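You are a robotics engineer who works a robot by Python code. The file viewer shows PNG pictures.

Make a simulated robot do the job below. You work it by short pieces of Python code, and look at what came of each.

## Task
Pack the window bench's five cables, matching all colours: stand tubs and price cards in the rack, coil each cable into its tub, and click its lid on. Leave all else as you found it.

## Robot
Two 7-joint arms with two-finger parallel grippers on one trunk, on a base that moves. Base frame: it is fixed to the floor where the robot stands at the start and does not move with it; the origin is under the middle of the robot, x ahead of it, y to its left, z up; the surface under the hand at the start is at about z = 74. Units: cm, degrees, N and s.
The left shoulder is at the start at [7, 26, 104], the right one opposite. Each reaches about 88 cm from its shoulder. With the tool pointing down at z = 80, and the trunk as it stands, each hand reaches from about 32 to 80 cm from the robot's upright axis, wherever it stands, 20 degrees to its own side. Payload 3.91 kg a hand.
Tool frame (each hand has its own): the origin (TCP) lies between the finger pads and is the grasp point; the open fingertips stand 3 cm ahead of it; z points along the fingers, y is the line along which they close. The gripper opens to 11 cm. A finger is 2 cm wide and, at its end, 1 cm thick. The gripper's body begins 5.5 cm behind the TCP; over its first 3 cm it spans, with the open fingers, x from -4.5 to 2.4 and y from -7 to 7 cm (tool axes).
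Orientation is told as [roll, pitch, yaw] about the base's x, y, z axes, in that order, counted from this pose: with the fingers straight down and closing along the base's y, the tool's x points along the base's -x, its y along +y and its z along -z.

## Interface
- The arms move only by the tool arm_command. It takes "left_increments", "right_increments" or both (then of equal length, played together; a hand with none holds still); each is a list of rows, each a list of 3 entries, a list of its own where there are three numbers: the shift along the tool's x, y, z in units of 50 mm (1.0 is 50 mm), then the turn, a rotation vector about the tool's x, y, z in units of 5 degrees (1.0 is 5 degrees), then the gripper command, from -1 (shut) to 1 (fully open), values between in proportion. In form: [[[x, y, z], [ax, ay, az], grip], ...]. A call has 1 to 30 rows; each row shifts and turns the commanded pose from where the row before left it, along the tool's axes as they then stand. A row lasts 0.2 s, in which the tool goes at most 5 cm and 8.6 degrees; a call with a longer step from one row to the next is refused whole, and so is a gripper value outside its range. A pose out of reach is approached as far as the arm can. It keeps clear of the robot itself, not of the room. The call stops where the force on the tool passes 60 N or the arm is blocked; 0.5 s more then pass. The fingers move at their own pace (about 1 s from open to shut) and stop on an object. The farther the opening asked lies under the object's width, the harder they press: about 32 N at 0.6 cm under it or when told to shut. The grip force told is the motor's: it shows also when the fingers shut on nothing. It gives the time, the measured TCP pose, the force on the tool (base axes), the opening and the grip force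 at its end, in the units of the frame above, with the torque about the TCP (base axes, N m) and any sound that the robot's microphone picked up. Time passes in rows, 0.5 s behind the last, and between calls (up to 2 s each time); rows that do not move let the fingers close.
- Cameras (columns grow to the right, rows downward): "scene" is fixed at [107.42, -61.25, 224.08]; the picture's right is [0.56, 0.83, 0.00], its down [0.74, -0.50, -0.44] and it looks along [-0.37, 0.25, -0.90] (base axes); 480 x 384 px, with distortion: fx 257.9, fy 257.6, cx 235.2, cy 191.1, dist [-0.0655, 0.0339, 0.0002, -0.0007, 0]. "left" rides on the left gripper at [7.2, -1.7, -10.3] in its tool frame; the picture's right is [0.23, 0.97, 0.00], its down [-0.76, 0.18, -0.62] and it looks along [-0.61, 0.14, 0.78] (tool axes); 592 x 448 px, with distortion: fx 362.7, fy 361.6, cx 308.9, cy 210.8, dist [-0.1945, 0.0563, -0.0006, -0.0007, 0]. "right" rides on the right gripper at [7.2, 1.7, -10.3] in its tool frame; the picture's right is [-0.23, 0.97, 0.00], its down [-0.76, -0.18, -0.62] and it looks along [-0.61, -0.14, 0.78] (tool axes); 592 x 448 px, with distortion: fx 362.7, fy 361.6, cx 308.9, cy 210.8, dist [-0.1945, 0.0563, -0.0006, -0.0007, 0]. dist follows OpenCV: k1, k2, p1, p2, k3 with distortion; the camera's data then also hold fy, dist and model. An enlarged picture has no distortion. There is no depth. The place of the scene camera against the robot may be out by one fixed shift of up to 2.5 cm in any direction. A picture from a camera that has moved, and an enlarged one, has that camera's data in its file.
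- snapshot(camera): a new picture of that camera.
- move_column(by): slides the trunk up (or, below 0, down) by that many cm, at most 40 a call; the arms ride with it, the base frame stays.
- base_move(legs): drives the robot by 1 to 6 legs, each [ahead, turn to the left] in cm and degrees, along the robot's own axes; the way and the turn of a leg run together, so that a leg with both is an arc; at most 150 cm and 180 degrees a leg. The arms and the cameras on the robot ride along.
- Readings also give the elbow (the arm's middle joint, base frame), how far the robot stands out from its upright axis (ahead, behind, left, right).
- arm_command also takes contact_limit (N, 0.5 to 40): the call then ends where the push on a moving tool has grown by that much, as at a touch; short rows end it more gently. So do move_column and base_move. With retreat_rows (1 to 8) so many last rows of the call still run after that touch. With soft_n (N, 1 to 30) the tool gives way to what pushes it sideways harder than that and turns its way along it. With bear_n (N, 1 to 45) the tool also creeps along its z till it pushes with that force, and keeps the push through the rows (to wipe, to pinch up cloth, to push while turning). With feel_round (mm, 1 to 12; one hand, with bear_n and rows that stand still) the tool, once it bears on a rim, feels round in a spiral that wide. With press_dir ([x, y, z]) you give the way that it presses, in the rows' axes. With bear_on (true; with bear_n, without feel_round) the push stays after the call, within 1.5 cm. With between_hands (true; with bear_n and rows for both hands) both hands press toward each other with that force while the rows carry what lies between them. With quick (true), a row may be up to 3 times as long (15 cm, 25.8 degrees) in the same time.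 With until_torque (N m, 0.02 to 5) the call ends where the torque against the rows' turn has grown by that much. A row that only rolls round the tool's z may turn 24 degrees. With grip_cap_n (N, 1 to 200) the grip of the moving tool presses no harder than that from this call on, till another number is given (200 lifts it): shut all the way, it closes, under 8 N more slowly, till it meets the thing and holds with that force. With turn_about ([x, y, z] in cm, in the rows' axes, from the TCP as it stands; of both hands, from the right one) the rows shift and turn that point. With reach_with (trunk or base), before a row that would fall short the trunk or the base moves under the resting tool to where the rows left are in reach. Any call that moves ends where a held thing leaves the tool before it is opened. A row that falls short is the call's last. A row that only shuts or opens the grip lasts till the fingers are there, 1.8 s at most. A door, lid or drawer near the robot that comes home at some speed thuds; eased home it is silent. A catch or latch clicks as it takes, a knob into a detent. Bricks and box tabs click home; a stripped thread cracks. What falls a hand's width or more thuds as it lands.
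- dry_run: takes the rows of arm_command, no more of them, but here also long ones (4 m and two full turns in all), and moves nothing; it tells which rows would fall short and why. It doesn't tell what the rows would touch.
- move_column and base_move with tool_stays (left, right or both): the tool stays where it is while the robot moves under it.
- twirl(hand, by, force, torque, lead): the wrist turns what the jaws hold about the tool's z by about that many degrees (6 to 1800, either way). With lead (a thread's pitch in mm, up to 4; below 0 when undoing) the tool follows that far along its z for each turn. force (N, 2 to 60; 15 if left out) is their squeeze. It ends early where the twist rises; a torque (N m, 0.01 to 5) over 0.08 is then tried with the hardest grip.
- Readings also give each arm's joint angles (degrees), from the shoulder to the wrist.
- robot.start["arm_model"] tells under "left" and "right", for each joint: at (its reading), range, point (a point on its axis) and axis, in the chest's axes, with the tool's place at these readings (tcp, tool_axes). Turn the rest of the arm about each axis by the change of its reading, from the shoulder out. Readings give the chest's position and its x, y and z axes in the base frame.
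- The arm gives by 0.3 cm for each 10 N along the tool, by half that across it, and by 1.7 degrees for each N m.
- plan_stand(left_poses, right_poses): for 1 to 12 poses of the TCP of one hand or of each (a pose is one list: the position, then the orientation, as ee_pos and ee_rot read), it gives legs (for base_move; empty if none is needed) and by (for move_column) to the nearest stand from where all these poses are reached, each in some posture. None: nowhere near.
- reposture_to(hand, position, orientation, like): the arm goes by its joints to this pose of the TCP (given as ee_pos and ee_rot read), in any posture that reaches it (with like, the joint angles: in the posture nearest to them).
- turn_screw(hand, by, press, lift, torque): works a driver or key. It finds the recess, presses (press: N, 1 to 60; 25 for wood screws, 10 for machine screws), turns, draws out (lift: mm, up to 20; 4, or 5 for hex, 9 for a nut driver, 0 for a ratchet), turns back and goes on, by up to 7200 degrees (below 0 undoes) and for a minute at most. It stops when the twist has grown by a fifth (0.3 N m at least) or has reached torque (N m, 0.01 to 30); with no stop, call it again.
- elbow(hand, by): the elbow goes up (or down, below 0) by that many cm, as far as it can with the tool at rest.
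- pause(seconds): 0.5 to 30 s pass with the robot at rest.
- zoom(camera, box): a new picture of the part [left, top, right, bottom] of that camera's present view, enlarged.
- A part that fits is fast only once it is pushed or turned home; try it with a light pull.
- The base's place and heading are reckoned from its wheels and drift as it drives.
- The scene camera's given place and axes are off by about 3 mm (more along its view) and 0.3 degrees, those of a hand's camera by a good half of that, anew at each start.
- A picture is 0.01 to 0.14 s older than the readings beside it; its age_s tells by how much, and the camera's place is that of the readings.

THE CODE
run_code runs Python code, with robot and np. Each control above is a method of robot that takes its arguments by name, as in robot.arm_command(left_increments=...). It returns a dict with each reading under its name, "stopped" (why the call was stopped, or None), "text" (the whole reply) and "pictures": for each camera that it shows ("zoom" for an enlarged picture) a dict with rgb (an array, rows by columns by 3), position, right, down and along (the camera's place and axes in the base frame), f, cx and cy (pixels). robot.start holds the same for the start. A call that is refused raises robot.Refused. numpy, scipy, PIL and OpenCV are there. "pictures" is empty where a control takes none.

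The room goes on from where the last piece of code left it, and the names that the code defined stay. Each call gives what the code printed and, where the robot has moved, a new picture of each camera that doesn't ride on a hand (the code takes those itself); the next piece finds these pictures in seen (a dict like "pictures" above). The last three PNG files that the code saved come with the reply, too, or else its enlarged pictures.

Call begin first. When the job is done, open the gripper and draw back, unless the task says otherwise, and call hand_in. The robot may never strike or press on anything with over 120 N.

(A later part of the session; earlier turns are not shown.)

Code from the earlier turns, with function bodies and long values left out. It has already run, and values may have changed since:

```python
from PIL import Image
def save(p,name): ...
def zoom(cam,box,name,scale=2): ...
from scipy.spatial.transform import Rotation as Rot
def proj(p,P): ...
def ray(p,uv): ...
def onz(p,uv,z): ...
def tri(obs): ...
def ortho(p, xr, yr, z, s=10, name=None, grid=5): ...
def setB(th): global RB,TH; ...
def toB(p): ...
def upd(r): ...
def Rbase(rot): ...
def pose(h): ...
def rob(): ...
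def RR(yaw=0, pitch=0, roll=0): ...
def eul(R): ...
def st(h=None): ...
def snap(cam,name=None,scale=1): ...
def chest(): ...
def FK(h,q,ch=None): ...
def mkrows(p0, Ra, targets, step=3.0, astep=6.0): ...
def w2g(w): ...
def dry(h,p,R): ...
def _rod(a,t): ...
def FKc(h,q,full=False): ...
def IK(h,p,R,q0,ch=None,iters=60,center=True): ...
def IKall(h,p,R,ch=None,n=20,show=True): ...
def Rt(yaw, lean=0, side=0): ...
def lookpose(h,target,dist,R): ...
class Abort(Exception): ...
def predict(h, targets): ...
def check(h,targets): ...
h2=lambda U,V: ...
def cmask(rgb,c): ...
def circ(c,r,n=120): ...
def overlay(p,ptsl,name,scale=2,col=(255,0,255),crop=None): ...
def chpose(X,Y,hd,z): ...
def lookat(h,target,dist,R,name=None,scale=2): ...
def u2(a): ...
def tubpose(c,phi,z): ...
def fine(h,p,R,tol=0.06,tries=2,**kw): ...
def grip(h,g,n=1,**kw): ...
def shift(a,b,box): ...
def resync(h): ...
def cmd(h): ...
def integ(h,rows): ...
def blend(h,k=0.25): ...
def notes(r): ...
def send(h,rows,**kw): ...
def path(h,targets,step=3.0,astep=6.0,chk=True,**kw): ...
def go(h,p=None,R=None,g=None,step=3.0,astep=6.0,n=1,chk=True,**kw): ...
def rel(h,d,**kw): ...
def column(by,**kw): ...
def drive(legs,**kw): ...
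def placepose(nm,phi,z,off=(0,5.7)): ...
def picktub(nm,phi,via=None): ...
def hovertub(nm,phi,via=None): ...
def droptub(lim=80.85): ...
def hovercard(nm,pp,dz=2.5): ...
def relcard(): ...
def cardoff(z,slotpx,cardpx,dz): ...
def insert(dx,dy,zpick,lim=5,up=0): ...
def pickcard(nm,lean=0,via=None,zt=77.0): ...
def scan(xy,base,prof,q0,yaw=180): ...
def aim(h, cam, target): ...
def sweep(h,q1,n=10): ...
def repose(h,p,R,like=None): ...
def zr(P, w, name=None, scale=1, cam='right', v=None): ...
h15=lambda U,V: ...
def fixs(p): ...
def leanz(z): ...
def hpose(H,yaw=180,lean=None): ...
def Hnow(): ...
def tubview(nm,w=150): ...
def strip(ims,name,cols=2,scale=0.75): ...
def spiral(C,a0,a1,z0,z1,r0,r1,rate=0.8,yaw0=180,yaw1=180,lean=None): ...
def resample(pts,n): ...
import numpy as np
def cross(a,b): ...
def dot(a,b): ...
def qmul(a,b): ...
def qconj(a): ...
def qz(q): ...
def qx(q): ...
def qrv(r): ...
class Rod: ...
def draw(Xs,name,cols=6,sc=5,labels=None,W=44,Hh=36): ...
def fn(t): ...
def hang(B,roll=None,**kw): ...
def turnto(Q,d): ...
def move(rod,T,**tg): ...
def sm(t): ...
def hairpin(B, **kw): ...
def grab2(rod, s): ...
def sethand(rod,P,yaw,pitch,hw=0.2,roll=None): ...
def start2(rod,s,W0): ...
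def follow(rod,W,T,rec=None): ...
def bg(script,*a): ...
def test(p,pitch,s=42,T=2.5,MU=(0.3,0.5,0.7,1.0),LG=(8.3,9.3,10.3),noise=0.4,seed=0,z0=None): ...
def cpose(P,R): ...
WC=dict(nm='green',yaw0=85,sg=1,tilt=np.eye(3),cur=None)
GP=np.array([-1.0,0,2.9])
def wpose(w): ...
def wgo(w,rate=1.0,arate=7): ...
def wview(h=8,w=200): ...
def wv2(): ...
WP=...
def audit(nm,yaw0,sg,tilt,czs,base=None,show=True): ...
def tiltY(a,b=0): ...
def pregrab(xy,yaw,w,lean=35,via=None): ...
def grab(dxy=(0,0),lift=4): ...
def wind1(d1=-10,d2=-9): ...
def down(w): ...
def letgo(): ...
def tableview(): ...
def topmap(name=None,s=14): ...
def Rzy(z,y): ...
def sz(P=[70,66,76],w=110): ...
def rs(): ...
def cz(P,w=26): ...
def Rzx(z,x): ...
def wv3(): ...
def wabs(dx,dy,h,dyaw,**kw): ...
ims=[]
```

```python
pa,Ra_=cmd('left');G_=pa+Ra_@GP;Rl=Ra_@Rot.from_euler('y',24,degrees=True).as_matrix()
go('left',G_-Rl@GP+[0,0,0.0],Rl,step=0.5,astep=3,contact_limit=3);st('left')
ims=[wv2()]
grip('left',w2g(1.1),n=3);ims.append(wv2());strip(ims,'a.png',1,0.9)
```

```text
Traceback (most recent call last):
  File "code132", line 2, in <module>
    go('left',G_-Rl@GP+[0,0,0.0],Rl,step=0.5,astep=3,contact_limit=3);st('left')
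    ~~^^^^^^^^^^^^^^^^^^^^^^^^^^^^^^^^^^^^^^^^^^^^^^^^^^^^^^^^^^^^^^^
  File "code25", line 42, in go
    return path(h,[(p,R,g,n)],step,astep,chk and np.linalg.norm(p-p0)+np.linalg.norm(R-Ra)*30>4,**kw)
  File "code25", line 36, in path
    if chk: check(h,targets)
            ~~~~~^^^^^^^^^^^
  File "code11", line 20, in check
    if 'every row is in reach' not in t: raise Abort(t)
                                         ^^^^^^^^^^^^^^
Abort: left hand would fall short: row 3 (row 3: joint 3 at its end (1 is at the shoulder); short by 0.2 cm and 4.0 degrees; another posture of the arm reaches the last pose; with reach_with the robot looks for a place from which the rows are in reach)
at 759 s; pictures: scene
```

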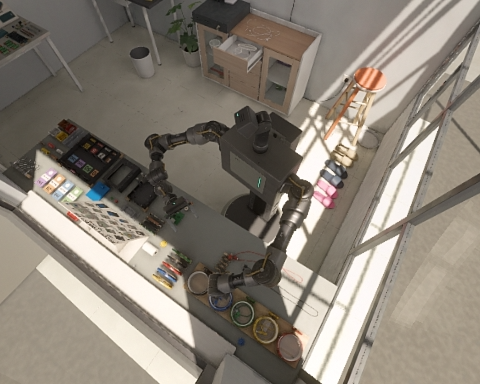

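```python
Rl=Ra_@Rot.from_euler('y',15,degrees=True).as_matrix()
go('left',G_-Rl@GP+[0,0,-0.3],Rl,step=0.5,astep=3,contact_limit=3);st('left')
ims=[wv2()]
grip('left',w2g(1.1),n=3);ims.append(wv2());strip(ims,'a.png',1,0.9)
```

```text
left p [89.16 62.65 79.37] rpy [ 0.1 14.8  6.9] F [ 0.3  0.3 -0.1] w 0.24 gf 32.1 q [82.4, 6.9, -125.9, 36.5, -70.8, 35.1, 138.4] elb [ 74.  69. 114.]
at 761 s; pictures: scene, a.png
```

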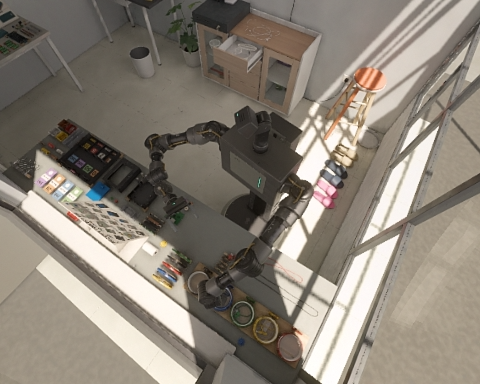

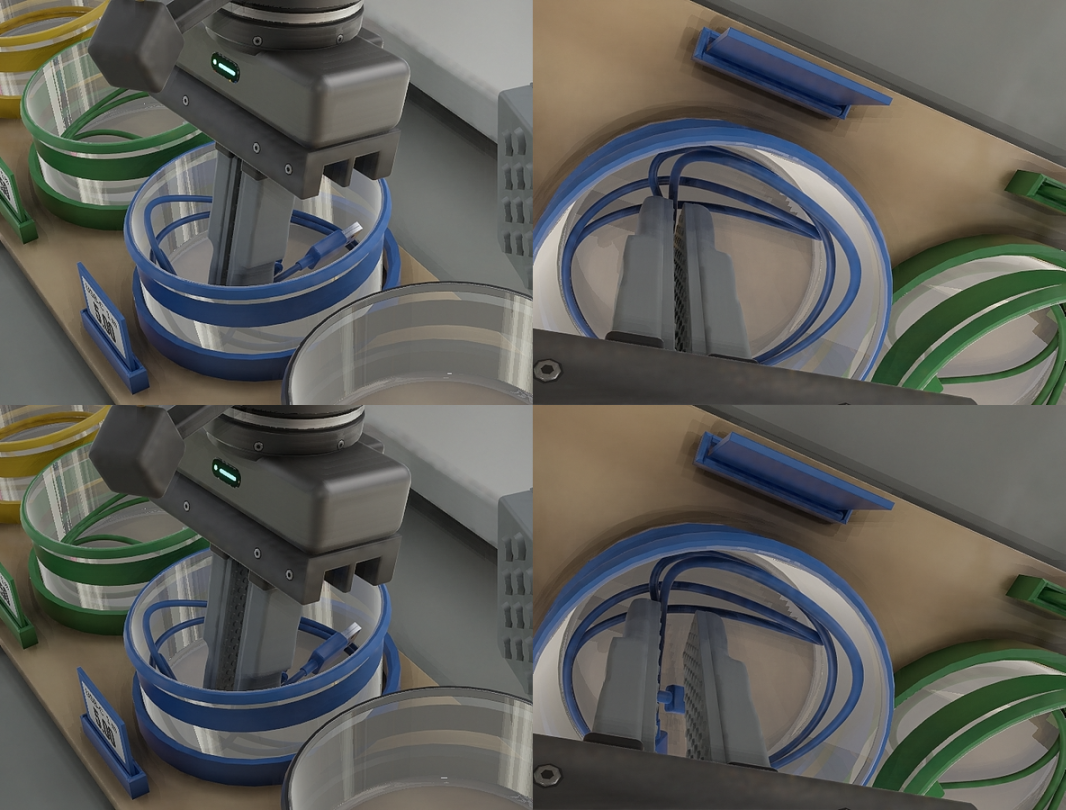

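```python
rel('left',[0,-1.2,0.2],step=0.3,contact_limit=2.5);ims=[wv2()]
rel('left',[0.6,0,3.5],step=0.4);grip('left',w2g(1.8));ims.append(wv2());rel('left',[-1,1,6],step=0.8);ims.append(wv2());strip(ims,'a.png',1,0.8);st('left')
```

```text
left p [89.01 62.34 89.11] rpy [ 0. 15.  7.] F [ 0.  -0.5 -0.1] w 1.86 gf 0.0 q [93.8, 13.2, -119.7, 52.8, -77.8, 32.4, 143.7] elb [ 74.  74. 122.]
at 768 s; pictures: scene, a.png
```

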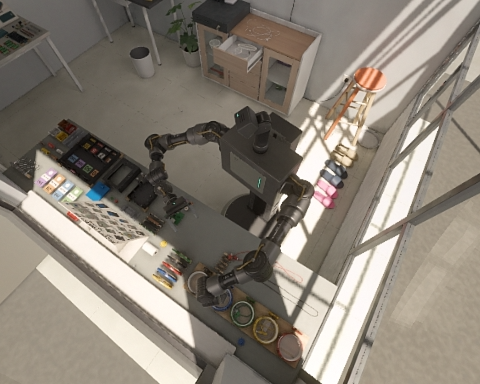

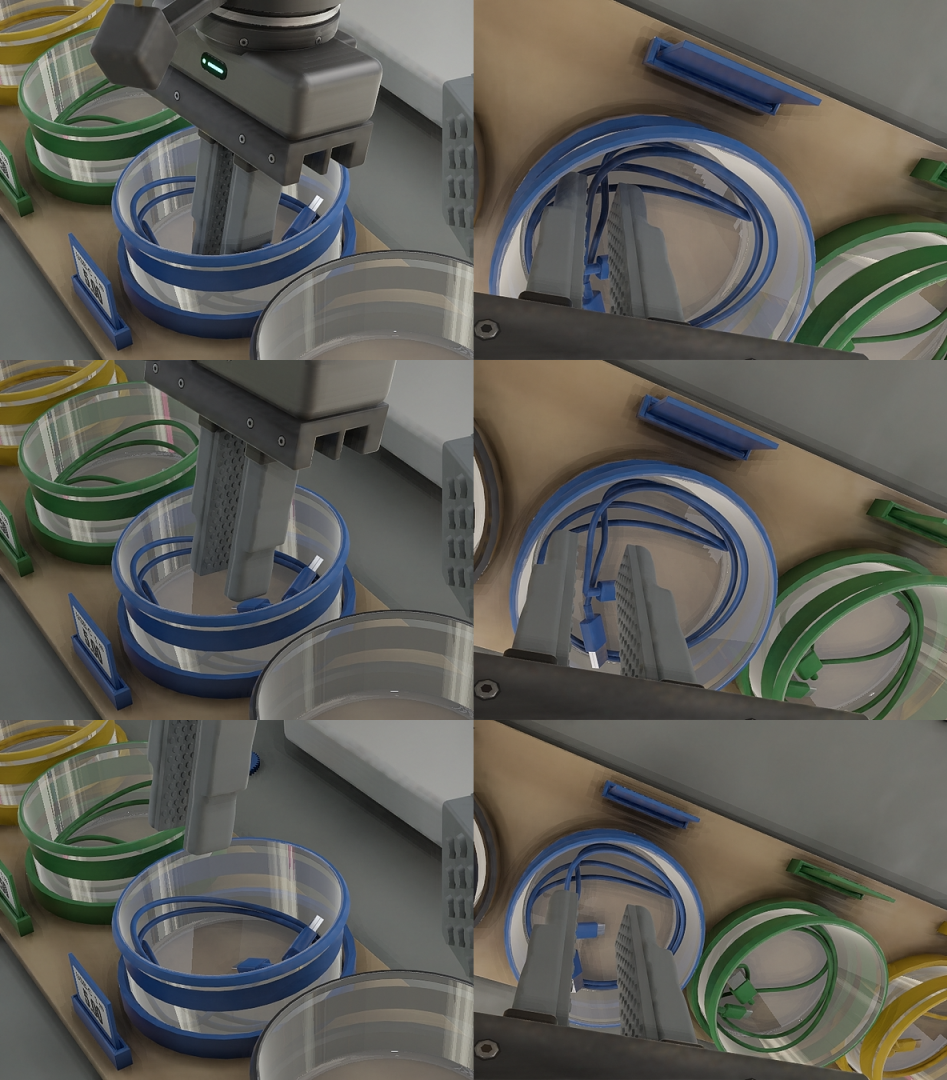

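```python
path('left',[(np.array([86,70,97.]),Rt(330),w2g(3)),(np.array([80,80,100.]),Rt(280,10),w2g(4))],step=2,astep=7);st('left')
vr=zr([93,62,78],100,'a.png',1.5);vs=fixs(zr([91,64,78],40,'b.png',1.5,cam='scene'));vl=zr([91,64,78],160,'c.png',1.5,cam='left')
```

```text
left p [ 79.86  80.2  100.07] rpy [  0.    9.8 -80.2] F [-0.5  0.5  0.1] w 4.05 gf 0.0 q [120.9, 42.4, -130.0, 106.9, -76.4, 14.0, 75.6] elb [ 66.  93. 134.]
at 772 s; pictures: scene, a.png, b.png, c.png
```

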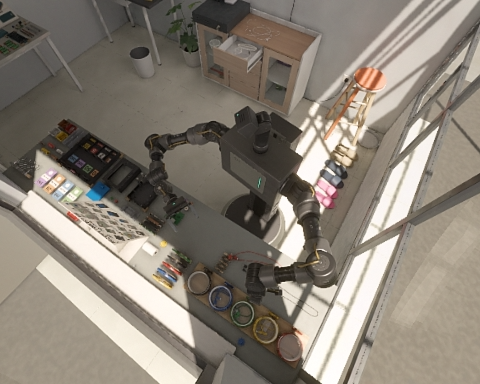

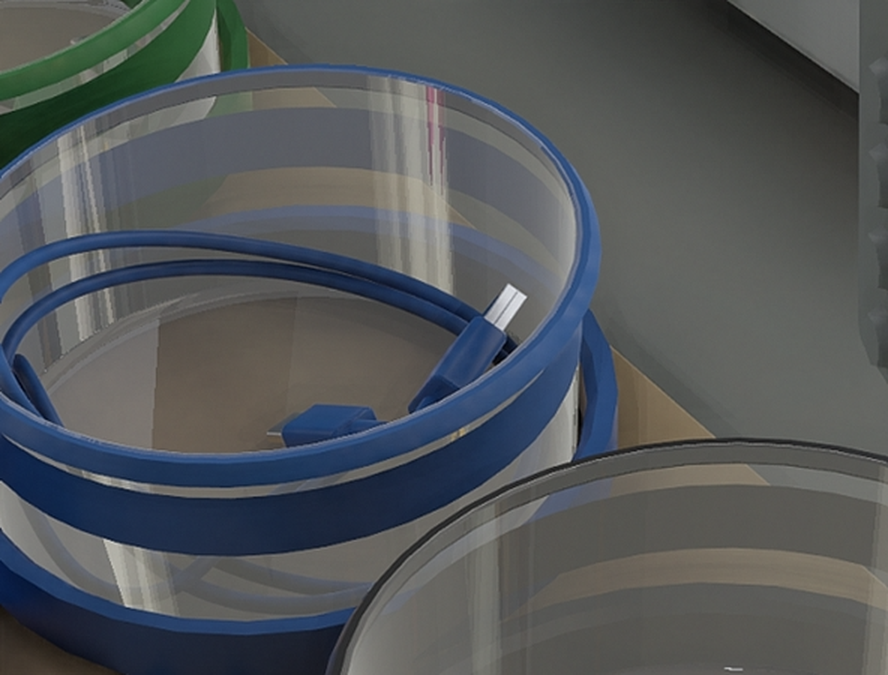

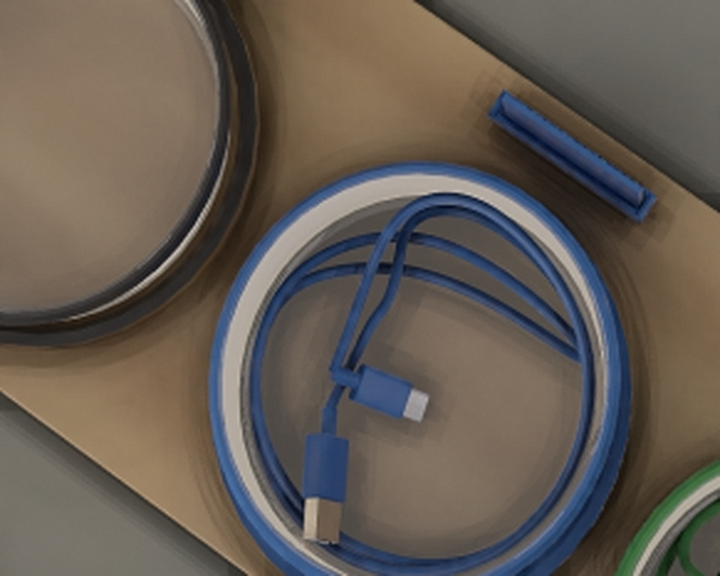

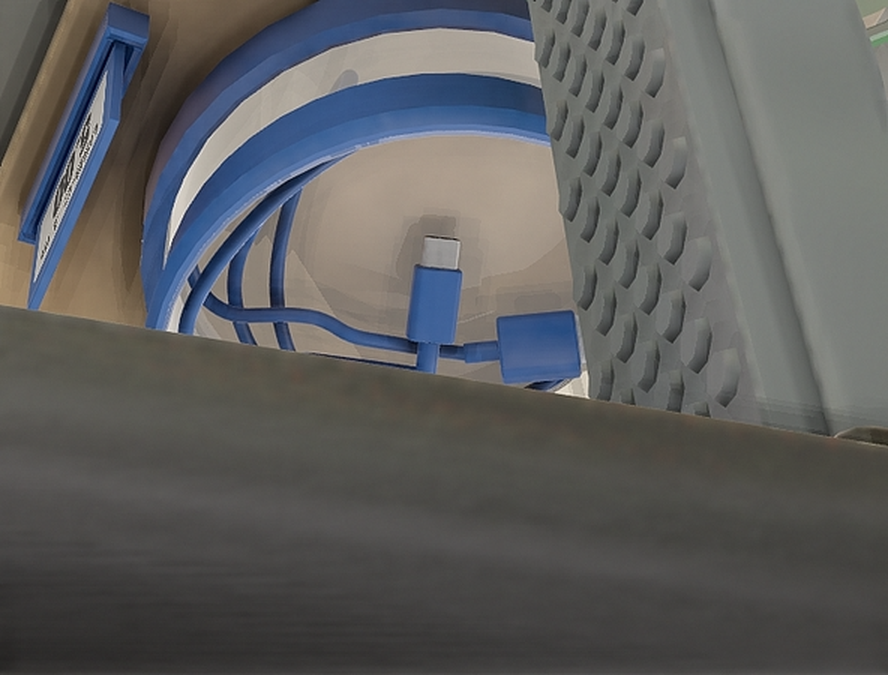

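```python
print(tri([(vr,np.array([515,290])/1.5),(vs,np.array([323,540])/1.5)]))
topmap('a.png',s=12);
```

```text
(array([96.22620397, 64.97848371, 75.89971162]), [12.937882537226727, 8.454573070674206])
at 772 s; pictures: a.png
```

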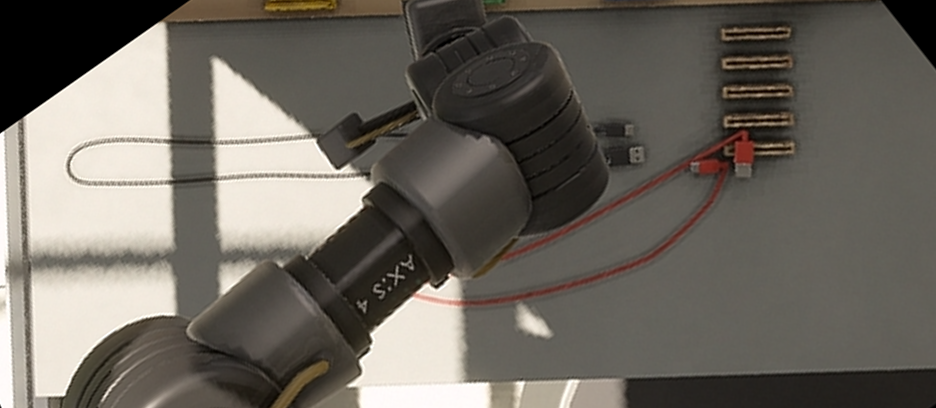

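```python
im=pregrab((69.65,70.3),270,4.6,lean=35,via=(np.array([72,68,95.]),Rt(270,25)))
(im if isinstance(im,Image.Image) else Image.fromarray(im)).save('a.png');st('right');print(chest()[0])
```

```text
left p [69.77 69.5  78.8 ] rpy [ -0.2  35.1 -90.2] F [ 0.2 -0.4  0.3] w 4.65 gf 0.0 q [90.9, 4.2, -141.2, 106.0, -73.7, -1.3, 108.1] elb [ 74.  68. 119.]
right p [ 71.9   31.36 105.68] rpy [   7.    81.3 -103.2] F [ 0.8 -0.2  0.8] w 10.97 gf 0.1 q [51.8, 51.8, -57.3, 122.0, -25.5, 8.9, -111.4] elb [ 45.  -9. 106.]
[ 25.85840074  48.14794296 120.49      ]
at 775 s; pictures: scene, a.png
```

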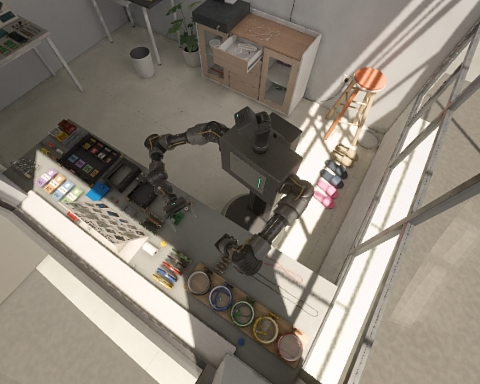

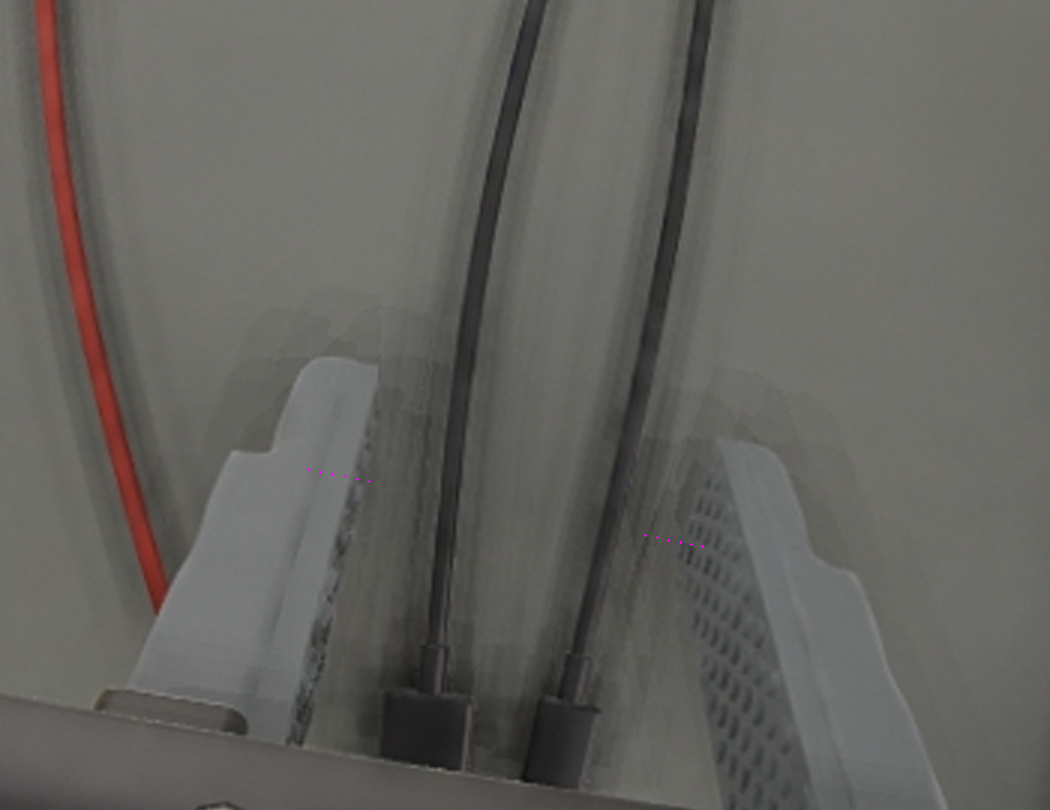

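```python
im=grab((0.3,0),lift=4)
(im if isinstance(im,Image.Image) else Image.fromarray(im)).save('a.png');zr([70,70,76],120,'b.png',1.2);
```

```text
>> stopped in row 5 (left hand): the force on the tool changed by as much as was asked; the commanded pose now lies on the row's line, as far along as the tool got
  STOPPED stopped in row 5 (left hand): the force on the tool changed by as much as was asked; the commanded pose now lies on the row's line, as far along as the tool got
touch [70.   70.28 73.93]
left p [69.98 69.35 77.09] rpy [  0.   35.2 -90.1] F [-0.4 -0.2 -0.3] w 0.25 gf 32.0 q [88.6, 3.8, -141.9, 102.8, -73.2, -2.3, 106.8] elb [ 74.  68. 117.]
left p [70.43 69.93 81.13] rpy [  0.   35.2 -90.1] F [0.4 0.1 0.3] w 0.25 gf 32.0 q [93.8, 6.0, -139.8, 108.5, -75.2, -0.3, 107.6] elb [ 74.  69. 121.]
at 782 s; pictures: scene, a.png, b.png
```

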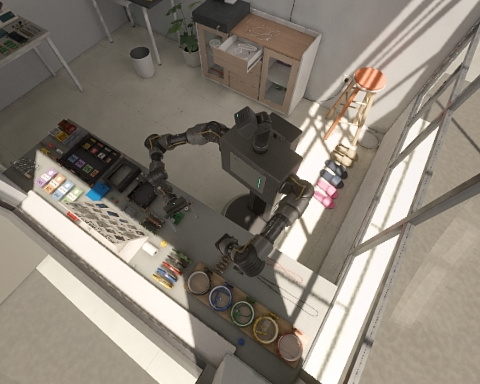

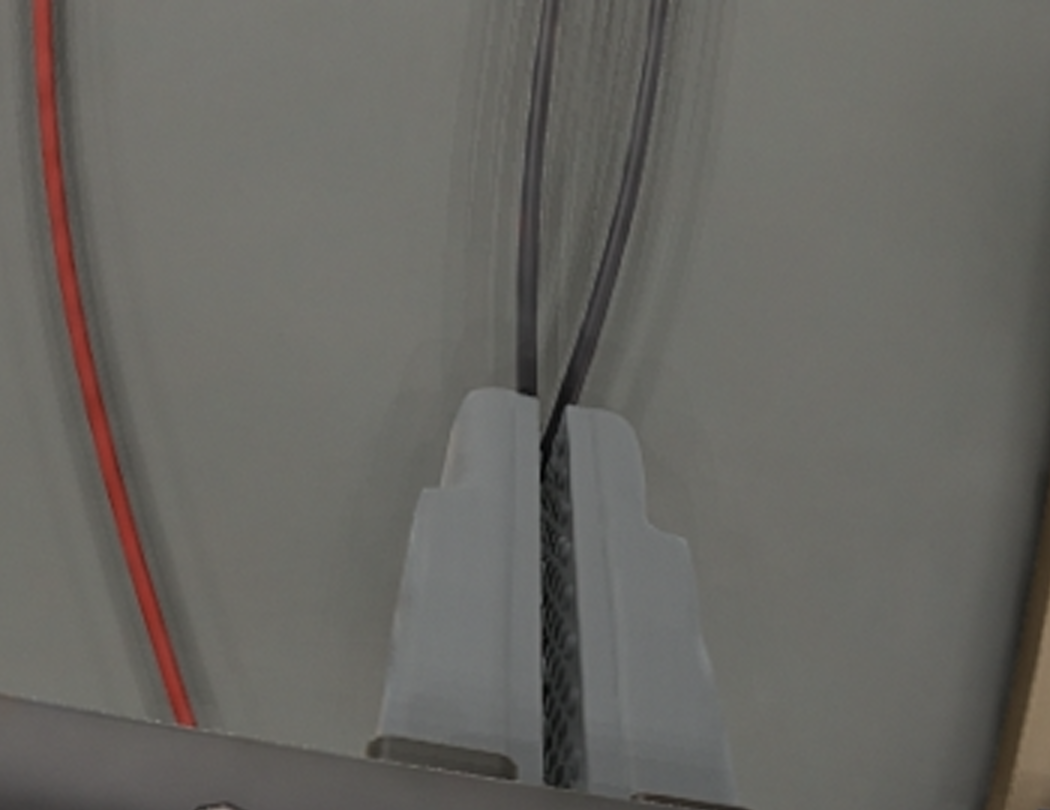

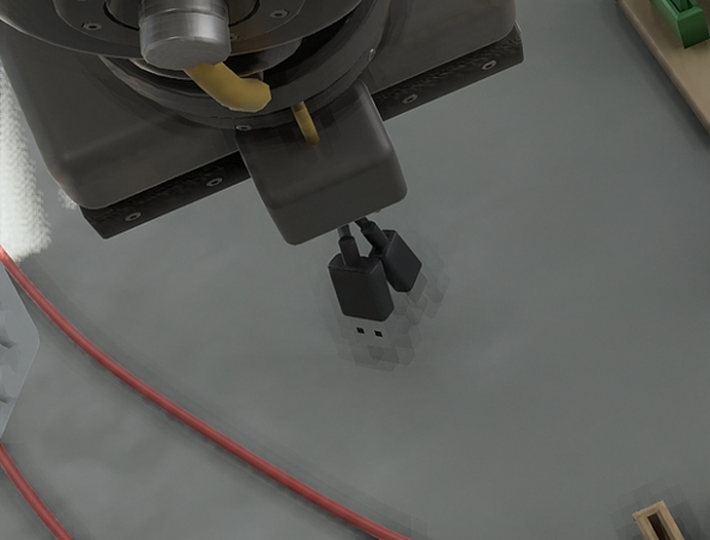

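```python
po,Ro=aim('right',np.array([70,12,114.]),[90.75,50.35,85])
go('right',po,Ro);st('right')
path('left',[(*cpose([72,74,92],Rt(270,20)),-1),(*cpose([75,76,104],Rt(270,5)),-1)],step=1.5)
column(17,tool_stays='right');st('left')
go('left',[78,70,127.5],Rt(250),step=1.2);st('left')
snap('right','a.png',1.6);
```

```text
right p [ 71.77  20.62 104.92] rpy [   0.7   78.3 -112.6] F [ 0.4 -0.1 -0.1] w 10.97 gf 0.0 q [49.4, 64.5, -54.2, 116.9, -25.6, 22.2, -112.2] elb [ 39. -13. 110.]
left p [ 75.13  76.8  123.98] rpy [ -0.3   5.1 -90.1] F [ 0.1  0.5 -0.1] w 0.25 gf 32.5 q [135.8, 42.7, -131.7, 120.1, -72.9, 23.0, 76.2] elb [ 62.  93. 157.]
left p [ 77.84  69.96 127.66] rpy [   0.6   -0.2 -109.8] F [ 0.5  0.4 -0.7] w 0.25 gf 31.5 q [135.4, 35.8, -127.5, 112.5, -68.5, 29.4, 59.1] elb [ 63.  89. 159.]
at 794 s; pictures: scene, a.png
```

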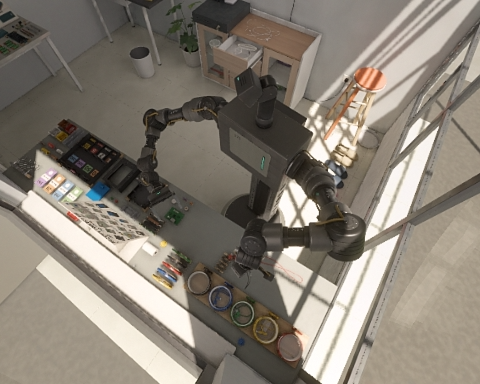

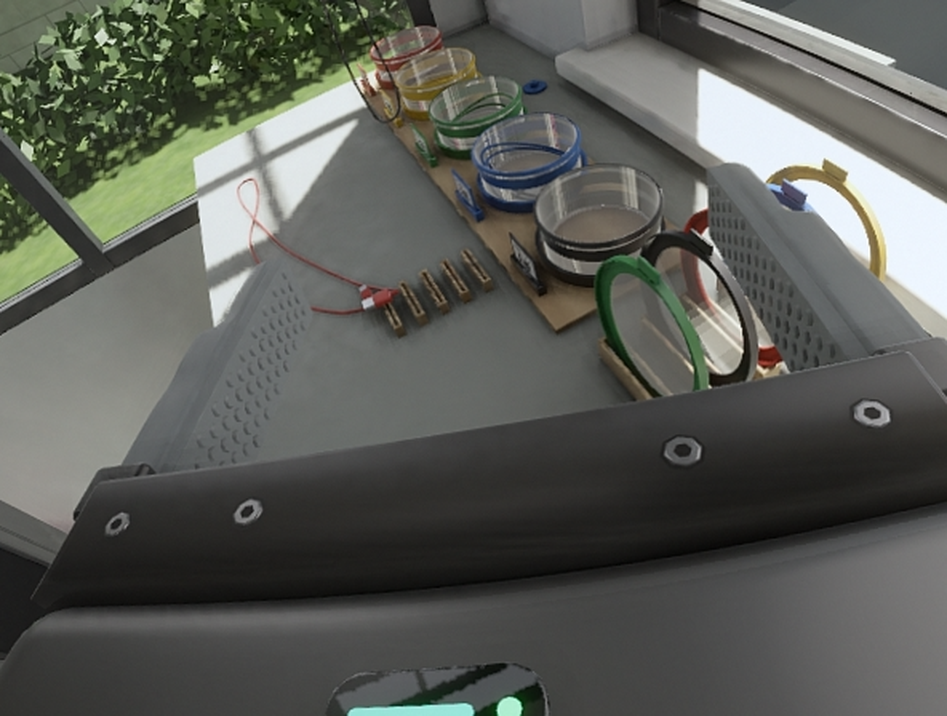

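```python
WC.update(nm='black',yaw0=55,sg=1,tilt=np.eye(3));pa,Ra_=wpose(WP[0])
path('left',[(np.array([81,64,128.]),Rt(160),-1),(np.array([86,60,128.]),Rt(90),-1)],step=1.2,astep=6);st('left')
path('left',[(pa,Ra_,-1,5)],step=1.0,astep=5);WC['cur']=WP[0].copy();st('left')
robot.pause(seconds=2)
Image.fromarray(wv3()).save('a.png')
```

```text
left p [ 85.93  59.89 128.24] rpy [-0.3  0.4 90.1] F [0.3 0.6 0.2] w 0.24 gf 32.3 q [128.6, 16.5, -129.0, 86.9, -65.4, 38.0, -105.6] elb [ 67.  77. 159.]
left p [ 91.26  53.63 127.63] rpy [-0.2 -0.4 55.1] F [ 0.6  0.8 -0.8] w 0.21 gf 31.8 q [123.2, 1.7, -136.8, 64.3, -62.8, 48.4, -146.0] elb [ 69.  67. 156.]
at 808 s; pictures: scene, a.png
```

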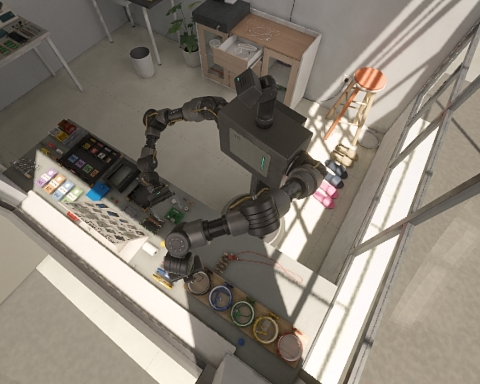

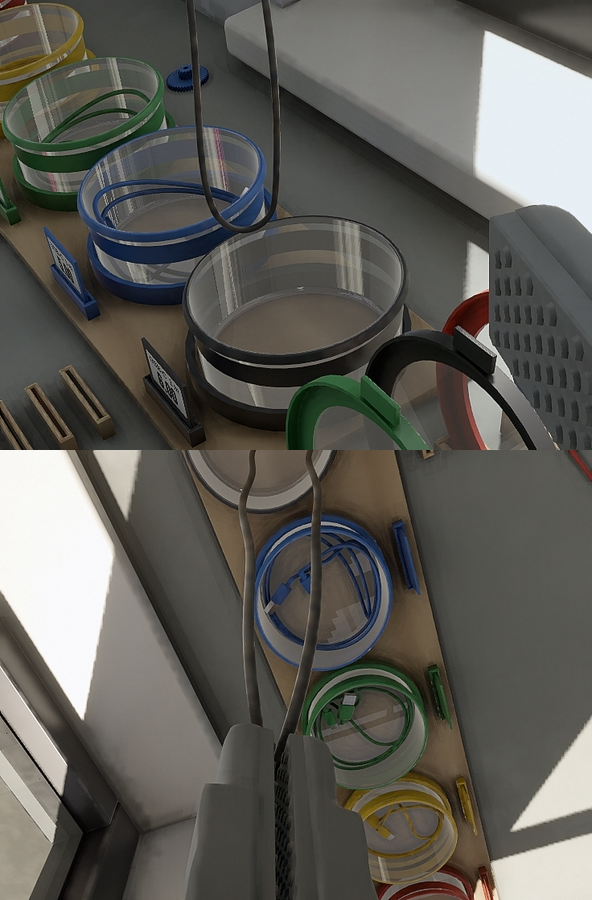

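```python
ims=[]
wgo([4,-0.3,48,0]);wgo([4,0,42,0]);ims.append(wv3())
wgo([0.7,6.2,33,3]);ims.append(wv3())
column(-10,tool_stays='both')
wgo([4.7,-2.6,23.3,3]);ims.append(wv3())
strip(ims,'a.png',3,0.9);st('left')
```

```text
left p [ 94.88  52.2  100.82] rpy [-0.1 -0.1 58. ] F [-0.3  0.4 -0.5] w 0.23 gf 32.1 q [102.5, -2.5, -139.0, 49.4, -56.2, 40.3, -144.7] elb [ 73.  63. 133.]
at 820 s; pictures: scene, a.png
```

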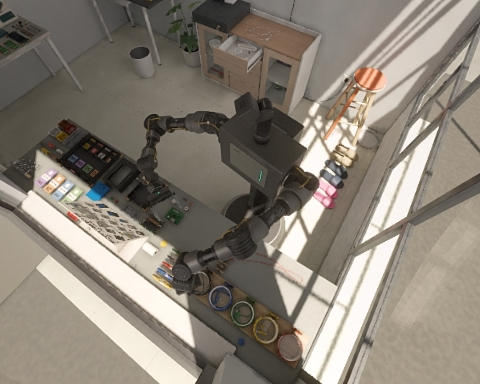

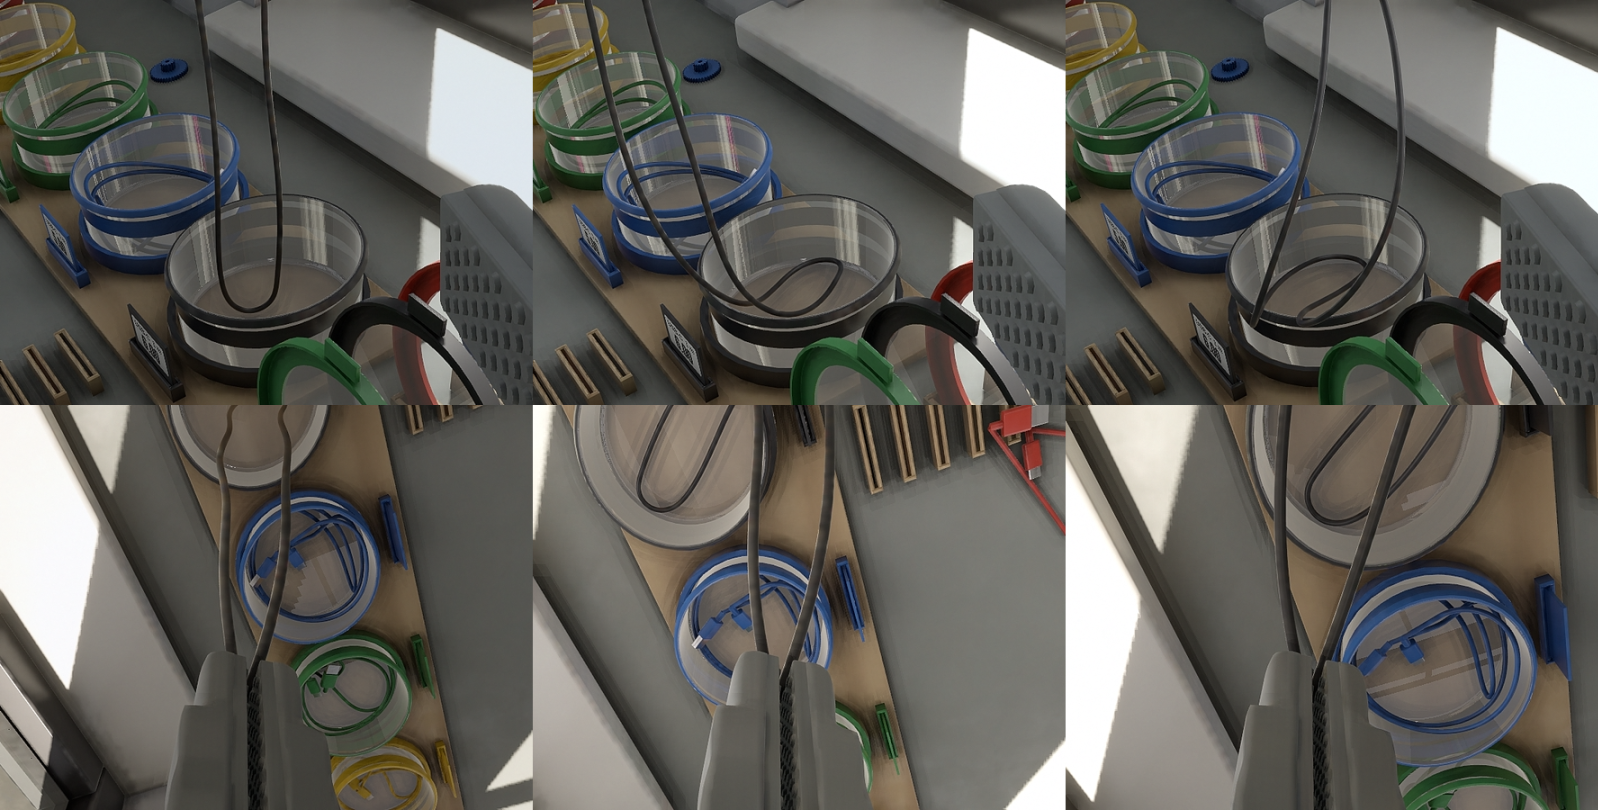

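```python
ims=[]
wabs(3.5,6,25,45,rate=.8,arate=4);ims.append(wv3())
wabs(0.5,7,23.5,90,rate=.8,arate=4);ims.append(wv3())
strip(ims,'a.png',2,0.9);st('left')
```

```text
left p [ 91.94  56.83 100.81] rpy [-0.000e+00 -1.000e-01  1.451e+02] F [ 0.4 -0.7 -0.2] w 0.19 gf 32.0 q [99.0, 11.1, -115.1, 61.0, -73.6, 19.0, -65.8] elb [ 74.  72. 132.]
at 826 s; pictures: scene, a.png
```

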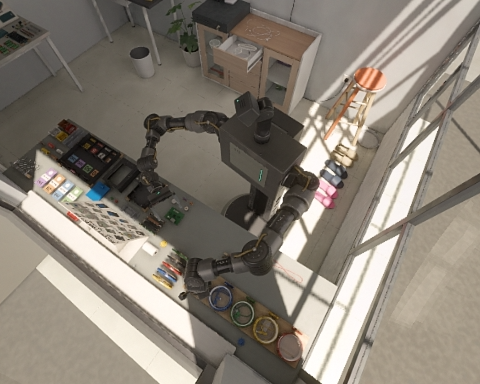

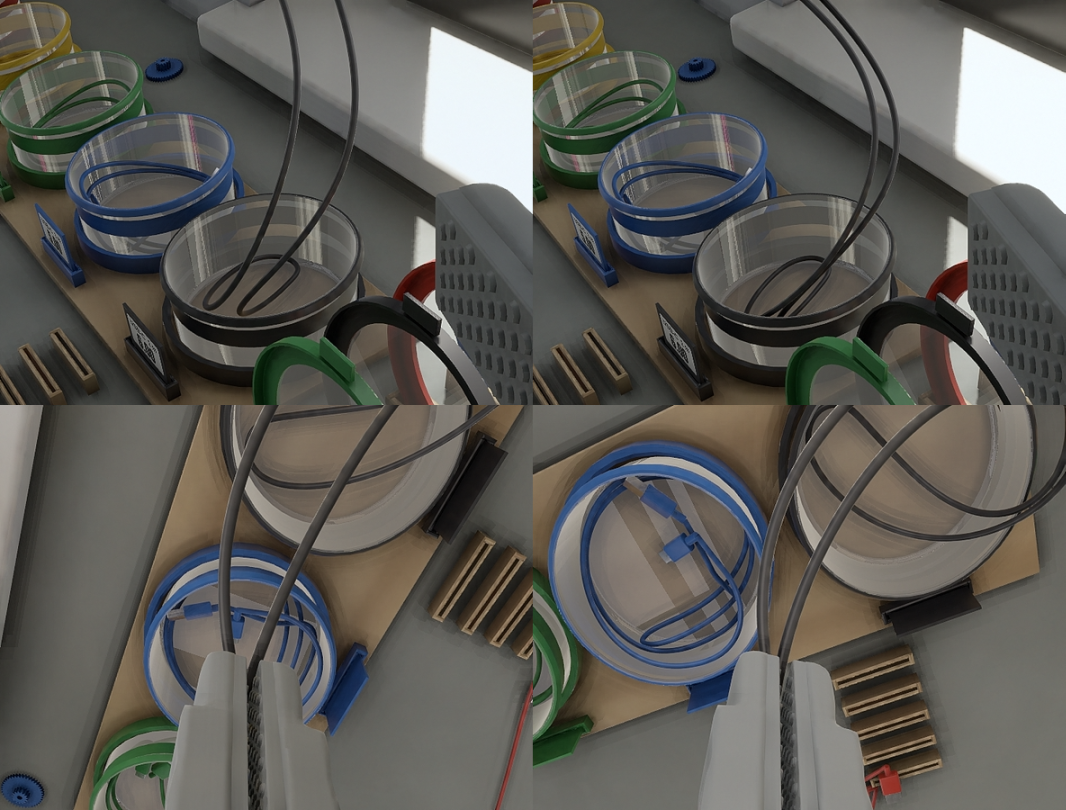

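```python
ims=[]
wabs(-1.5,8.5,23,130,rate=.8,arate=4);ims.append(wv3())
column(-7,tool_stays='both')
wabs(-4.5,7.5,21,170,rate=.8,arate=4);ims.append(wv3())
strip(ims,'a.png',2,0.9);st('left')
```

```text
left p [86.98 58.72 98.31] rpy [   0.    0. -135.] F [-0.6 -0.2 -0.4] w 0.23 gf 31.8 q [108.9, 18.7, -118.0, 84.3, -70.1, 19.8, 28.0] elb [ 73.  77. 131.]
at 835 s; pictures: scene, a.png
```

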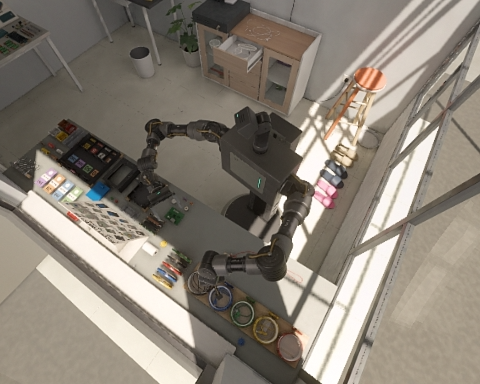

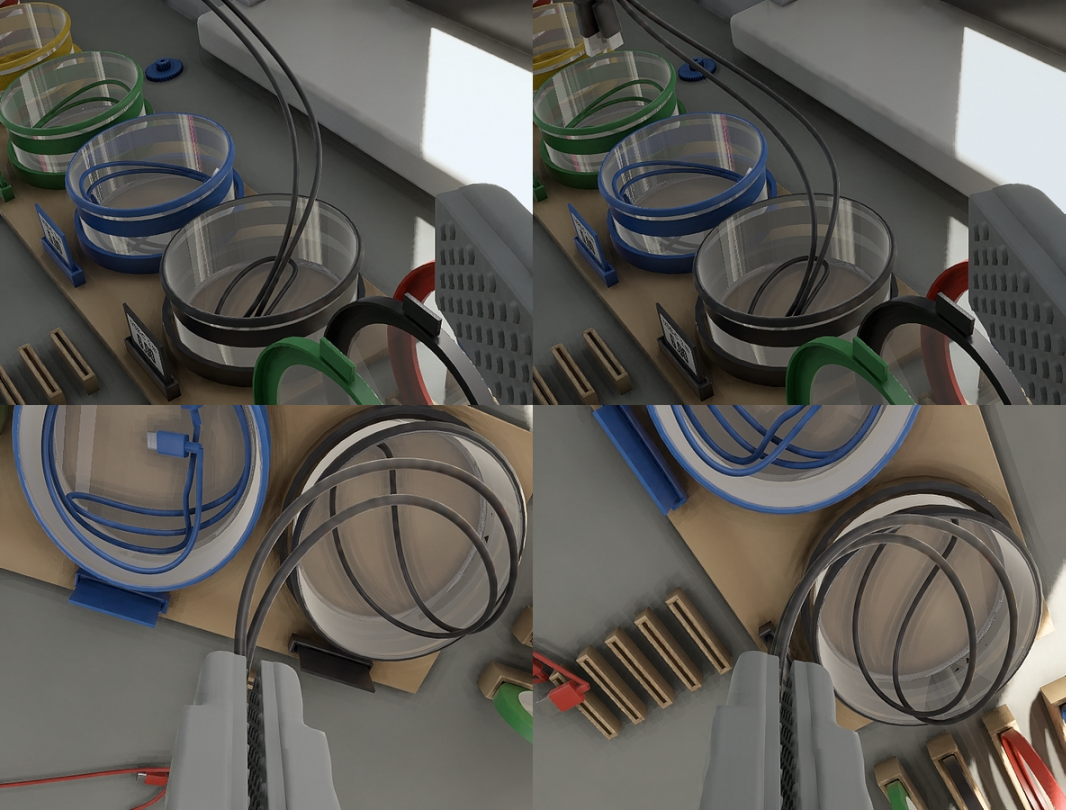

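```python
ims=[]
wabs(-6,4.5,18.5,210,rate=.7,arate=4);ims.append(wv3())
wabs(-6,0.8,16,247,rate=.7,arate=4);ims.append(wv3())
wabs(-3.5,-1.8,14,282,rate=.7,arate=4);ims.append(wv3())
strip(ims,'a.png',3,0.9);st('left');print(WC['cur'])
```

```text
left p [86.27 49.02 91.34] rpy [ -0.2   0.1 -22.8] F [-0.3 -0.1 -0.5] w 0.23 gf 31.6 q [97.6, 5.8, -112.7, 71.1, -71.4, 14.3, 141.6] elb [ 74.  68. 124.]
[ -2.51845096  -3.02446769  14.         282.        ]
at 844 s; pictures: scene, a.png
```

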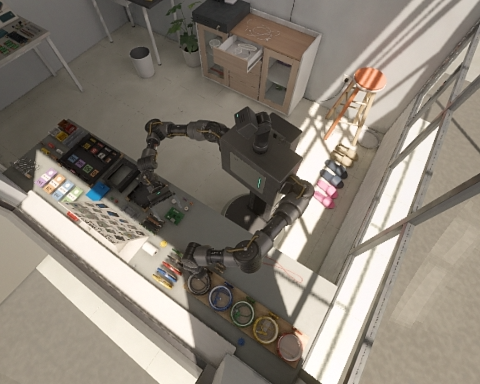

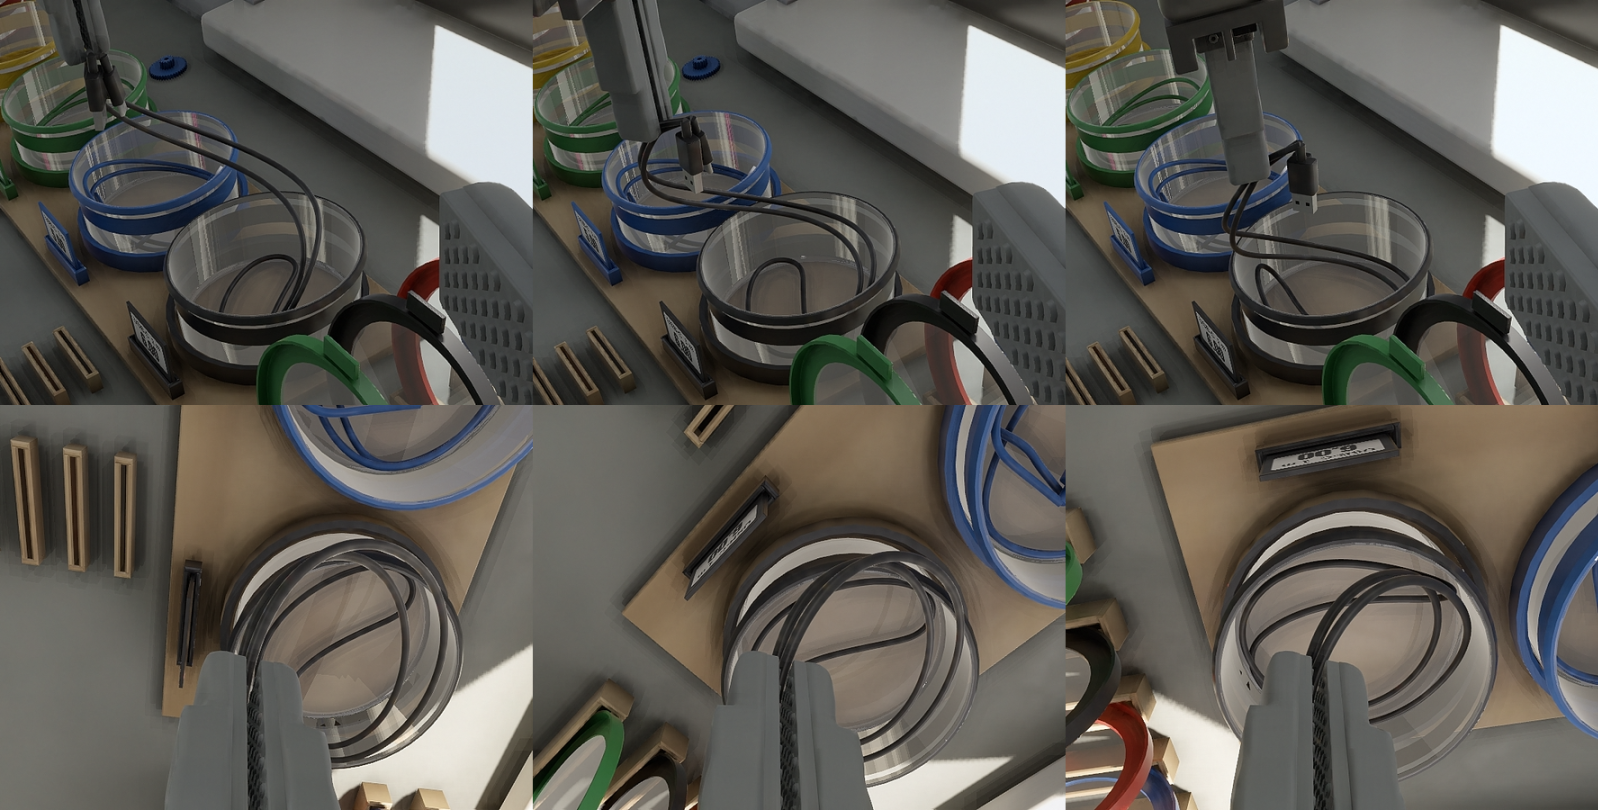

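```python
ims=[]
wgo([-0.2,-2.6,10,297],rate=.55,arate=4);ims.append(wv2())
wgo([-0.2,-1.9,7.2,300],rate=.5,arate=4);ims.append(wv2())
strip(ims,'a.png',1,0.9);st('left')
```

```text
left p [89.52 48.55 84.45] rpy [-0.2  0.1 -5. ] F [-0.8 -0.1 -0.6] w 0.23 gf 31.9 q [88.6, 0.7, -114.3, 52.5, -69.3, 13.5, 148.0] elb [ 74.  65. 118.]
at 849 s; pictures: scene, a.png
```

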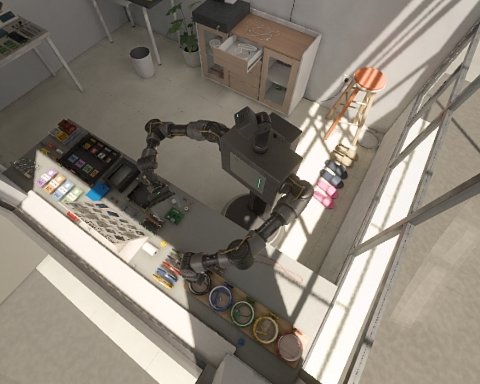

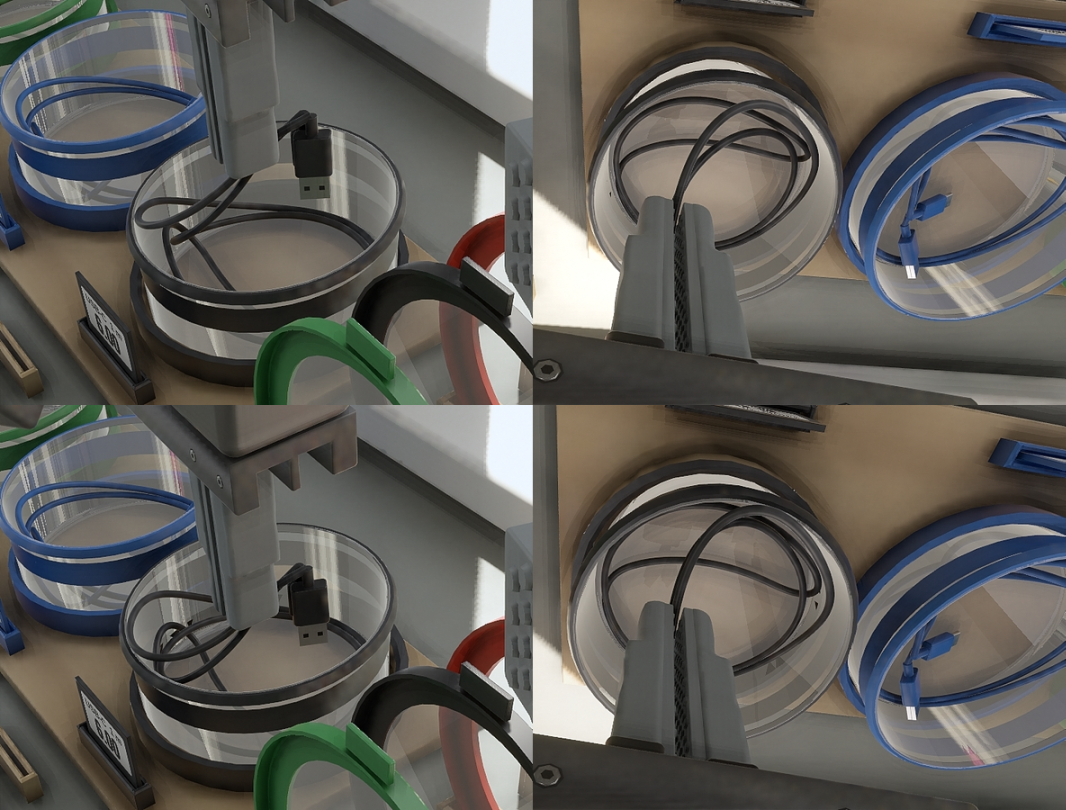

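```python
ims=[]
wgo([0.5,-2.3,6.8,304],rate=.4,arate=3);down([0.2,-2.0,4.2,304]);ims.append(wv2())
down([-0.3,-1.8,2.2,304]);ims.append(wv2())
strip(ims,'a.png',1,0.9)
```

```text
left p [89.98 48.38 81.8 ] rpy [ 0.   0.  -0.9] F [ 0.8  0.  -0.2] w 0.23 gf 31.4 q [85.1, -2.1, -115.4, 44.8, -68.1, 13.9, 148.3] elb [ 73.  63. 116.]
  >> stopped in row 6 (left hand): the force on the tool changed by as much as was asked; the commanded pose now lies on the row's line, as far along as the tool got
  STOPPED stopped in row 6 (left hand): the force on the tool changed by as much as was asked; the commanded pose now lies on the row's line, as far along as the tool got
left p [89.53 48.6  80.07] rpy [ 0.  -0.1 -0.9] F [-0.1 -1.2  1.7] w 0.23 gf 32.3 q [83.3, -1.8, -115.2, 45.0, -67.0, 12.3, 148.3] elb [ 73.  64. 115.]
at 854 s; pictures: scene, a.png
```

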